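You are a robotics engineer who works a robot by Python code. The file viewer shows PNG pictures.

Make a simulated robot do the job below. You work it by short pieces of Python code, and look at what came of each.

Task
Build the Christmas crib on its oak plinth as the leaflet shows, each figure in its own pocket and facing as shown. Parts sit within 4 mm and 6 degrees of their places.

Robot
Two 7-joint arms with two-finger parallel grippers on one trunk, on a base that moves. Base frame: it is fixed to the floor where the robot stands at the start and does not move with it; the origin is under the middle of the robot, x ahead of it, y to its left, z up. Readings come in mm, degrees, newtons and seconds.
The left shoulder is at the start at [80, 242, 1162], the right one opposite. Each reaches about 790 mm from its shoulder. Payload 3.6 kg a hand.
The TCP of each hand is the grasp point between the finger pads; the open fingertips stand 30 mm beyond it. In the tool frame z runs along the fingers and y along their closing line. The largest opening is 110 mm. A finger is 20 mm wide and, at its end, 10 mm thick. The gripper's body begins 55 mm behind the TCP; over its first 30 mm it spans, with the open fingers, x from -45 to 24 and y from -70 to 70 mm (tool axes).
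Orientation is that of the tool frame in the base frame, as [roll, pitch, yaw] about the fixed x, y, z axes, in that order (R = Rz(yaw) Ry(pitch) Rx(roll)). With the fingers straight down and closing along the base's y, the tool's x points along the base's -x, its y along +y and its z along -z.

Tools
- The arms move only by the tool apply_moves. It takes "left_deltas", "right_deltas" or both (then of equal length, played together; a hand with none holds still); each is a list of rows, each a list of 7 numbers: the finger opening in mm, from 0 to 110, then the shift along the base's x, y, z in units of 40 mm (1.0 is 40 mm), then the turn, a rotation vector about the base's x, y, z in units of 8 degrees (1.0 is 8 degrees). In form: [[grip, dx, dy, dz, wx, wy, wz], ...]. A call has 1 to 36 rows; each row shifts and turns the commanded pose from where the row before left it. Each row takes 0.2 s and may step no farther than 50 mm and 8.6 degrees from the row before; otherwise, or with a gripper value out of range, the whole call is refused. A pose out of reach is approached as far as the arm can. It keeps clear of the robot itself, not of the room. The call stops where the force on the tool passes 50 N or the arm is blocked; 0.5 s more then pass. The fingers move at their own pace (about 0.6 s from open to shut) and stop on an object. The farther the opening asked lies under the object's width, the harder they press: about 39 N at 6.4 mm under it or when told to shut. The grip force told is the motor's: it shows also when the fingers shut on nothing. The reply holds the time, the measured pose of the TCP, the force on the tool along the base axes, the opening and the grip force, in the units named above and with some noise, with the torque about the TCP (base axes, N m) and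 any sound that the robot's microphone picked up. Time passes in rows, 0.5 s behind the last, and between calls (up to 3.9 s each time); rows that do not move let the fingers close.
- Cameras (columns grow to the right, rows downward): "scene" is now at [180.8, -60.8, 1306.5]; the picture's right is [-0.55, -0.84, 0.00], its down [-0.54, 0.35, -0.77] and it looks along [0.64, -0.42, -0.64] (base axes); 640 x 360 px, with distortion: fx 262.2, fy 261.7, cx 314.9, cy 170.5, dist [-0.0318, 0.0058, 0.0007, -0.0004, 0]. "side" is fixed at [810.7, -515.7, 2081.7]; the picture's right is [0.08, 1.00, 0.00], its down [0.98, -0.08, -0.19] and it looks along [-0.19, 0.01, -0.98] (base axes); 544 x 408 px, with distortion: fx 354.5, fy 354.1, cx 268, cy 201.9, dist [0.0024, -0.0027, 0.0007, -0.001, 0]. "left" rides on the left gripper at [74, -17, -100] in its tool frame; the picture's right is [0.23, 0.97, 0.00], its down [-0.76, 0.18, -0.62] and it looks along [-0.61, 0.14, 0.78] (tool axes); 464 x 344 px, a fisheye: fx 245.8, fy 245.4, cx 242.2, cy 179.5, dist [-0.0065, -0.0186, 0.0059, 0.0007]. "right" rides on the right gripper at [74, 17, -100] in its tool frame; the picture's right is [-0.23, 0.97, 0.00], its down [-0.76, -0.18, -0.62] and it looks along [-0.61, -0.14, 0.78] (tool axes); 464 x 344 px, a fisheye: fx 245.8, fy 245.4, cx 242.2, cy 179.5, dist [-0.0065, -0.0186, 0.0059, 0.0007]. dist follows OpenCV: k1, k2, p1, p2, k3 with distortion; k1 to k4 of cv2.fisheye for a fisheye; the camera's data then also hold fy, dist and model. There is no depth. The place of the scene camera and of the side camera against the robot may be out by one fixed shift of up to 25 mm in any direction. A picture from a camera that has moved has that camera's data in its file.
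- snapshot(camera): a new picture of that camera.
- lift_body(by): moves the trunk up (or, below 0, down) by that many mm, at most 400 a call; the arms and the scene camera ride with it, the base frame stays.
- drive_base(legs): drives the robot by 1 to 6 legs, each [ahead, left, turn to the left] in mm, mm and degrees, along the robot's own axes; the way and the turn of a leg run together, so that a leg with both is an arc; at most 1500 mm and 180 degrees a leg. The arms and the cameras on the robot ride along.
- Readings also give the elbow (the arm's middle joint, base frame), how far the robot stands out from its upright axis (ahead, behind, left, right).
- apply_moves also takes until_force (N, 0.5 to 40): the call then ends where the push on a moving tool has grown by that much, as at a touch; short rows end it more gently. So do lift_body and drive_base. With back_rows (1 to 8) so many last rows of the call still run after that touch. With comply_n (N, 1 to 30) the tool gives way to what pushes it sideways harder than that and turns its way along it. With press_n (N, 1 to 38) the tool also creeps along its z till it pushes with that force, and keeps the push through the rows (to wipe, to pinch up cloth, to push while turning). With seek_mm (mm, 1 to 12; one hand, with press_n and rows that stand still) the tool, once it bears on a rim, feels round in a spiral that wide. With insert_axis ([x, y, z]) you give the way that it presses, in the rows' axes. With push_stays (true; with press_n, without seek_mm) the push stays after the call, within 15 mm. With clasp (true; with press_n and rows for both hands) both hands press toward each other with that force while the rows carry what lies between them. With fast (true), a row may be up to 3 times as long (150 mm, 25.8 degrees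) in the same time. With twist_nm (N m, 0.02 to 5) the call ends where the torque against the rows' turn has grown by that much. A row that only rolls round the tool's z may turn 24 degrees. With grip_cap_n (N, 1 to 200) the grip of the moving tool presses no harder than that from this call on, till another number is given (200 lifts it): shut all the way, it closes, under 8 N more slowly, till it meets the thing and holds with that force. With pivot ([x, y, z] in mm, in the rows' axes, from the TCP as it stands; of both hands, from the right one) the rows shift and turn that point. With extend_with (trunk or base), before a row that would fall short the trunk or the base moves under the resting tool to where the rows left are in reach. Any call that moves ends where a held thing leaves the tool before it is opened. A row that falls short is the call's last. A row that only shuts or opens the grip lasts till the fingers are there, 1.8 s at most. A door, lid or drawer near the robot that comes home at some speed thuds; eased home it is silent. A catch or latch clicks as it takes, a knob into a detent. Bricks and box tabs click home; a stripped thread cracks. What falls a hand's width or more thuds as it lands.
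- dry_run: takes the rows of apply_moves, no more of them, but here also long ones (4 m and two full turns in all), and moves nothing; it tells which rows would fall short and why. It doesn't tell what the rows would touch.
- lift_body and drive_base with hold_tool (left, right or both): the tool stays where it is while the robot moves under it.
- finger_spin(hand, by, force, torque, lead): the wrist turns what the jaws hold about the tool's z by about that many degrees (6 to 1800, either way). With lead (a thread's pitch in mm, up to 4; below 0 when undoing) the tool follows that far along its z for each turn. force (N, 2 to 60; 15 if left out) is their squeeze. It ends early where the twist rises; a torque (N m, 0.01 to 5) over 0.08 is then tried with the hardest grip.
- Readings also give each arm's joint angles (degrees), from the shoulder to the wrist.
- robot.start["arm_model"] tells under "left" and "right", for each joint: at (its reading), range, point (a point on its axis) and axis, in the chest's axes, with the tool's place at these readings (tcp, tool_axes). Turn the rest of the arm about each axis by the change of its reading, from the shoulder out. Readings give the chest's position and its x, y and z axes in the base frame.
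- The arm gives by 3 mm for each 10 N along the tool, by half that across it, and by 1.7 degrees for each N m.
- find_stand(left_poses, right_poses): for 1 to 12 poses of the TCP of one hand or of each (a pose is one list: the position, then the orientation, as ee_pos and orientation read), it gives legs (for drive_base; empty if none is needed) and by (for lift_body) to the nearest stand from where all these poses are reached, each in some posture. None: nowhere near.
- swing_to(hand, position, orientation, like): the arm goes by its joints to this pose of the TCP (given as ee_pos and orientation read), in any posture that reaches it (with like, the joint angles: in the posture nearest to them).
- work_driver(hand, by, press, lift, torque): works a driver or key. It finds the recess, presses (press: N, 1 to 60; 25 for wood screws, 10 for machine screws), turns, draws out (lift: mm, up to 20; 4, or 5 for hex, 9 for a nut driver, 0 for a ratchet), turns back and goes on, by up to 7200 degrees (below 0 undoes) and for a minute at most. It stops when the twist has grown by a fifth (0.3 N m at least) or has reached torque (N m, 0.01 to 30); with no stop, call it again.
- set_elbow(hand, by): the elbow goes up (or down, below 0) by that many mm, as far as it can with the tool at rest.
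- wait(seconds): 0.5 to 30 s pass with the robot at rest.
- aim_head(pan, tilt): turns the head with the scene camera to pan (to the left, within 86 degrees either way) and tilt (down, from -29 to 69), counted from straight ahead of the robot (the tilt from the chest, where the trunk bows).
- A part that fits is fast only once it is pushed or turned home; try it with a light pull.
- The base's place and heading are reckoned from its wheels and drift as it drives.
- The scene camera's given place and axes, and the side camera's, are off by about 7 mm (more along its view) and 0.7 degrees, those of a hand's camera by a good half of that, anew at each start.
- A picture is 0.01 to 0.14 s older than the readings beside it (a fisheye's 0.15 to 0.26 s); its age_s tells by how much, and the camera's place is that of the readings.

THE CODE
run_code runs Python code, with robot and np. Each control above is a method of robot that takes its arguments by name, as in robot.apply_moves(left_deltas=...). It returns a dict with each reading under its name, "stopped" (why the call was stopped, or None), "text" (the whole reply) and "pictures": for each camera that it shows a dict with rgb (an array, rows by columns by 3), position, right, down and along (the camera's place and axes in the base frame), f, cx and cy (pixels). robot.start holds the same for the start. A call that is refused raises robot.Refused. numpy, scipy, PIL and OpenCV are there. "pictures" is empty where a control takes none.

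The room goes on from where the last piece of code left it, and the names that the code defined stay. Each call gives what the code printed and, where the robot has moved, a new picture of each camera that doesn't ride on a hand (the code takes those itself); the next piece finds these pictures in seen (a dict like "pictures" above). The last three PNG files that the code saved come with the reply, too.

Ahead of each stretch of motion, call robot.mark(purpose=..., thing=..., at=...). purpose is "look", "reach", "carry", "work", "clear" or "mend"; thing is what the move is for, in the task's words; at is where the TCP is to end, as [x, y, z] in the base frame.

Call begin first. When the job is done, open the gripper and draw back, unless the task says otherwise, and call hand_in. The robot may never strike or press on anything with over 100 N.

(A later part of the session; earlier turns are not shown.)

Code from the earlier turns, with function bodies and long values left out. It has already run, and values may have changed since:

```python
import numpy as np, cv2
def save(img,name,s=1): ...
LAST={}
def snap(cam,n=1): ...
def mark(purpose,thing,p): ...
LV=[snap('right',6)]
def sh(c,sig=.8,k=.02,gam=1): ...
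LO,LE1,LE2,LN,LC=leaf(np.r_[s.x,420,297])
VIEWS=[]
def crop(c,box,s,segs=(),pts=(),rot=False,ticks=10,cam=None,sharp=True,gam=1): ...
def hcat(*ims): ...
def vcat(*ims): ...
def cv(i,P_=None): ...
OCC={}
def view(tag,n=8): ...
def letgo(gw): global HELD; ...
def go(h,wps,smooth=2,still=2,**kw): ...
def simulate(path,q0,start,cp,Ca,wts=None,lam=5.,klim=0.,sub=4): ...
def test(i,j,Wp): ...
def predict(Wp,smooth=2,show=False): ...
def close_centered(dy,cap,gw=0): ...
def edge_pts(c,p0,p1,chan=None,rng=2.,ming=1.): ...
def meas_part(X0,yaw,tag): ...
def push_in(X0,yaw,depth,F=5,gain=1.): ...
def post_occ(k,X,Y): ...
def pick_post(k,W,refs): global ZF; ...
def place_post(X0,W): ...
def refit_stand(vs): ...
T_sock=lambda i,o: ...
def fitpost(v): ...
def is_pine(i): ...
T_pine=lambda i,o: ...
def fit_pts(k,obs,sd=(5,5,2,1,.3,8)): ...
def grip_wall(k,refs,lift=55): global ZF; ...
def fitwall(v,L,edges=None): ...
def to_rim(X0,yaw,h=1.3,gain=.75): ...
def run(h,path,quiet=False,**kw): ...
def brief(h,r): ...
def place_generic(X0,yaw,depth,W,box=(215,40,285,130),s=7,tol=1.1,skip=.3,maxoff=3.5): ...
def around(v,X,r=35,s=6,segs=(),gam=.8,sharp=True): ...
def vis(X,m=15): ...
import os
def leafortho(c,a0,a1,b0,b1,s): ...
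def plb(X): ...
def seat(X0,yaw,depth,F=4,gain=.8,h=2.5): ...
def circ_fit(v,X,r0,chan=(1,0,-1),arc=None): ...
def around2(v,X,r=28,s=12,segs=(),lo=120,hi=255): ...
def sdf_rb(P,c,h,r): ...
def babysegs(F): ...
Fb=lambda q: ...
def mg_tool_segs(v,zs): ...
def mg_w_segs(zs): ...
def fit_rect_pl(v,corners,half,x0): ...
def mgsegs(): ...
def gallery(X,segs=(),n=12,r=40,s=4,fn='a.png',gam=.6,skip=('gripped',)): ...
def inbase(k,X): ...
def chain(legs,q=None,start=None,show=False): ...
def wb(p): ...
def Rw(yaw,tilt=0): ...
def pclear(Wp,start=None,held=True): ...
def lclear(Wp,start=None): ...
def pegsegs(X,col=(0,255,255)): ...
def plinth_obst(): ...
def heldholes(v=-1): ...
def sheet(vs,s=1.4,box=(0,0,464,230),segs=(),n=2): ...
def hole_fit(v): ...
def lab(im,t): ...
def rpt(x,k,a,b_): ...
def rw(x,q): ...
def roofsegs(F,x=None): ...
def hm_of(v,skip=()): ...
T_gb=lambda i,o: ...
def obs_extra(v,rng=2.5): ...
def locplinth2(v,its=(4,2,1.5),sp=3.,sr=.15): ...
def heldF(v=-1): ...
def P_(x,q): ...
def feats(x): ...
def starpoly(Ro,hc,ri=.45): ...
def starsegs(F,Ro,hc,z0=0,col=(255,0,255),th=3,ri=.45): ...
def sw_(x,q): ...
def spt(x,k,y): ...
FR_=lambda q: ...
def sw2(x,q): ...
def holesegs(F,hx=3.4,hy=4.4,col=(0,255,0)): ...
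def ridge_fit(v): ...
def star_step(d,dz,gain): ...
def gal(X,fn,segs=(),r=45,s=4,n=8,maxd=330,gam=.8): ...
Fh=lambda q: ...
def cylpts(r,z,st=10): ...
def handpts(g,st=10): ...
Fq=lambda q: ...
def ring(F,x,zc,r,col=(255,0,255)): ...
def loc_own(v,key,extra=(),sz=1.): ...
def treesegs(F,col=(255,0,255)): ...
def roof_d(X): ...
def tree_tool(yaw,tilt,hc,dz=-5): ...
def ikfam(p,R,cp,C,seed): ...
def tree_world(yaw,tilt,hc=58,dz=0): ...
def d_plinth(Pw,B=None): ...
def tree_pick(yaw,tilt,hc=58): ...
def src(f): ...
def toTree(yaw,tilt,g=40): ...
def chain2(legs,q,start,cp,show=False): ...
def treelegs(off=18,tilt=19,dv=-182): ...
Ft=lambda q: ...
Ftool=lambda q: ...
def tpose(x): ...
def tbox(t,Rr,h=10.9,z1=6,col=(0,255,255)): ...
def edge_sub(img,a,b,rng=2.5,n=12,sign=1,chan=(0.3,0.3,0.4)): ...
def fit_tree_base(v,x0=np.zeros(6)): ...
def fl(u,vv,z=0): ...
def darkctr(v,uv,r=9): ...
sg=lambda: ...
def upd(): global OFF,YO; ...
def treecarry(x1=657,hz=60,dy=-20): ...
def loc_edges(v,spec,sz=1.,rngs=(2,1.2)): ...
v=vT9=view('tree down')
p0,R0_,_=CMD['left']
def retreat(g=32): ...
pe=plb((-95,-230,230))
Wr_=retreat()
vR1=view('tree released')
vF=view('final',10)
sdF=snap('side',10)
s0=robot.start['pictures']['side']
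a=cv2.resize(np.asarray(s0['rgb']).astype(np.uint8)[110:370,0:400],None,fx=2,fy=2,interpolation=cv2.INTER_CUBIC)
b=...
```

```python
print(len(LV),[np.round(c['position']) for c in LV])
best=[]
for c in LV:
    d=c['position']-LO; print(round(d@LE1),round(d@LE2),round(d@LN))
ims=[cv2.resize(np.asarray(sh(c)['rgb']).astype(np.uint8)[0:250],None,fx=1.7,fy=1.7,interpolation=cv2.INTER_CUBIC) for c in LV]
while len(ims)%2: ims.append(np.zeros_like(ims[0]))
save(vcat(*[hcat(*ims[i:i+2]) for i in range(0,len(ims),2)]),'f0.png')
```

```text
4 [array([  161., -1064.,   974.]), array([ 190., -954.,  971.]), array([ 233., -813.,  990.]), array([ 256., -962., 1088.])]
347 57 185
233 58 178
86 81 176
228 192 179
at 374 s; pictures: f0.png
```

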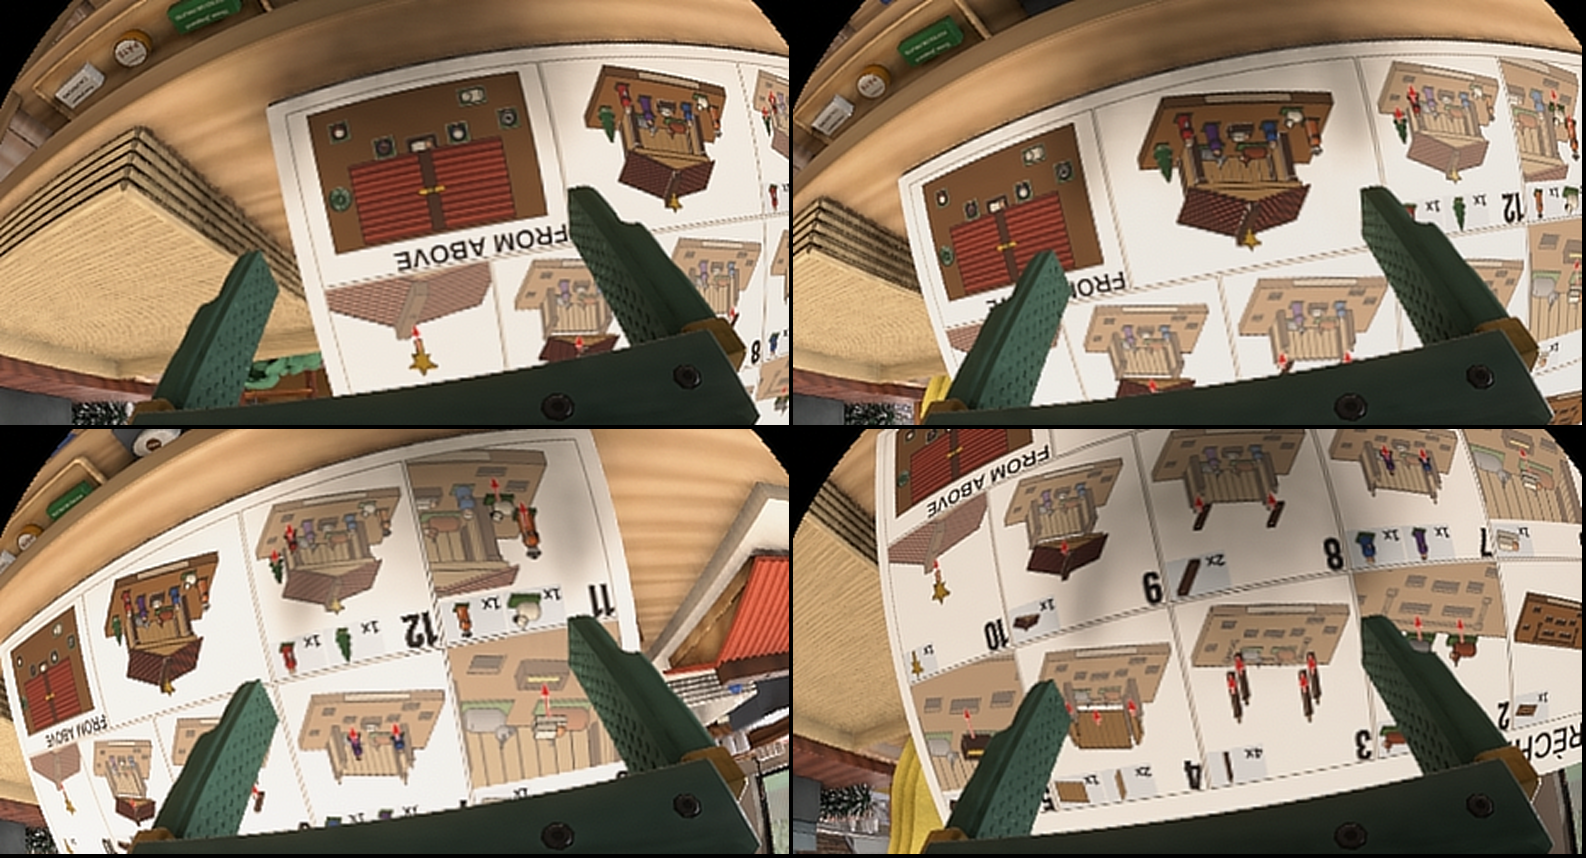

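```python
a=leafortho(LV[0],300,420,0,100,7)
b=leafortho(LV[1],180,300,0,100,7)
save(hcat(a,b),'f0.png')
save(crop(cv(vF),(125,55,245,210),7,ticks=0,gam=.8),'f1.png')
```

```text
at 374 s; pictures: f0.png, f1.png
```

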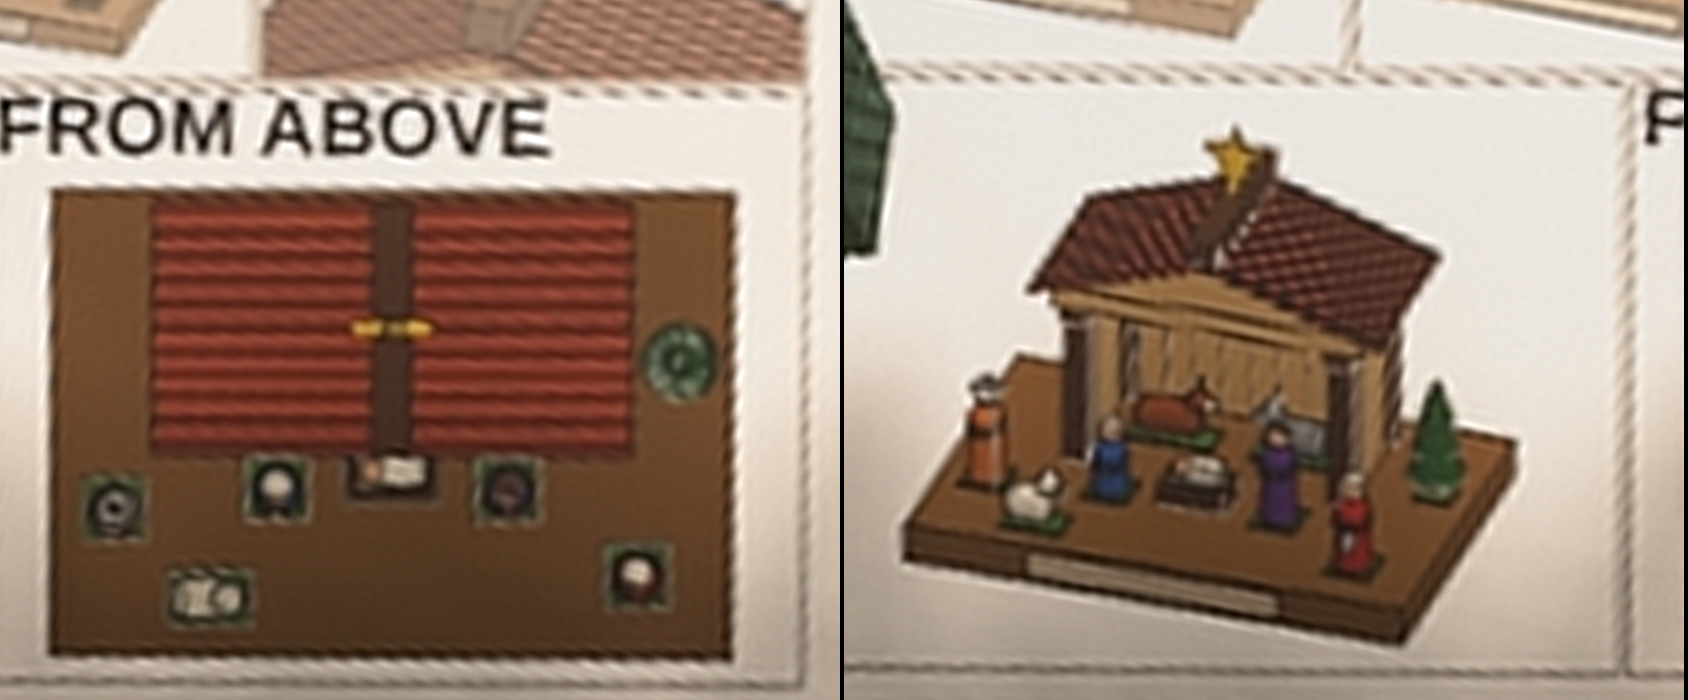

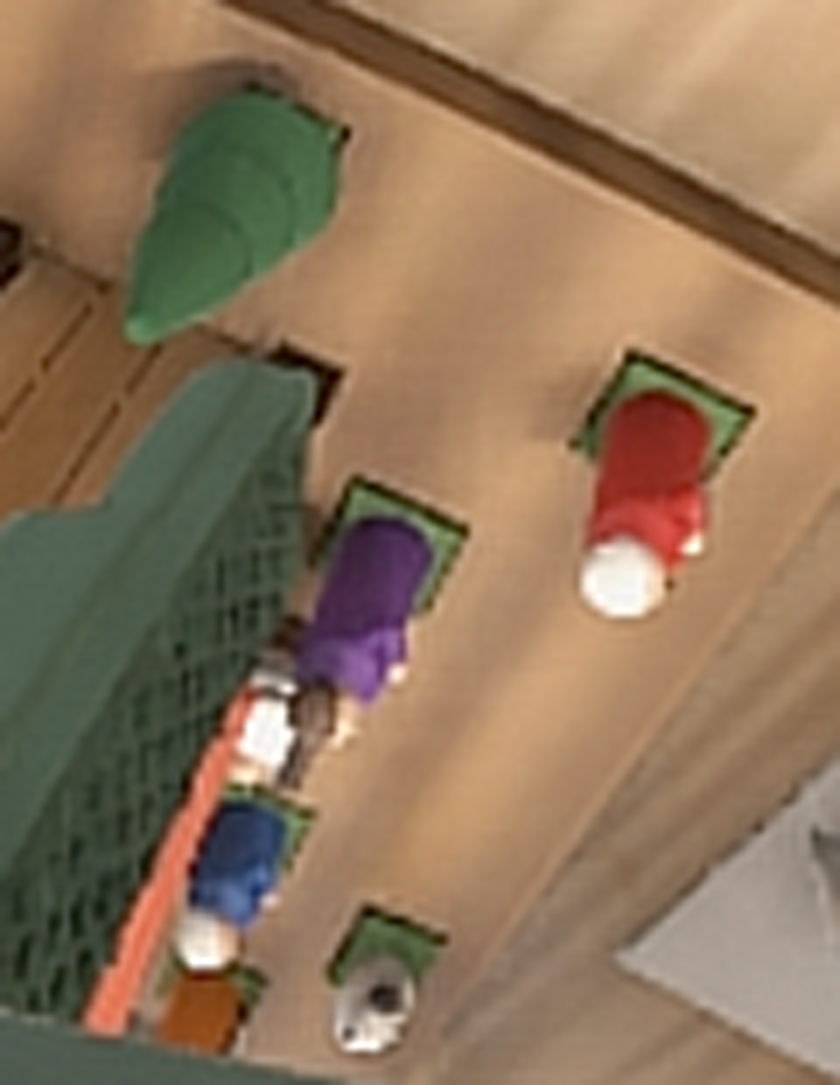

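Request:
hand_in()

```text
Handed in.
```

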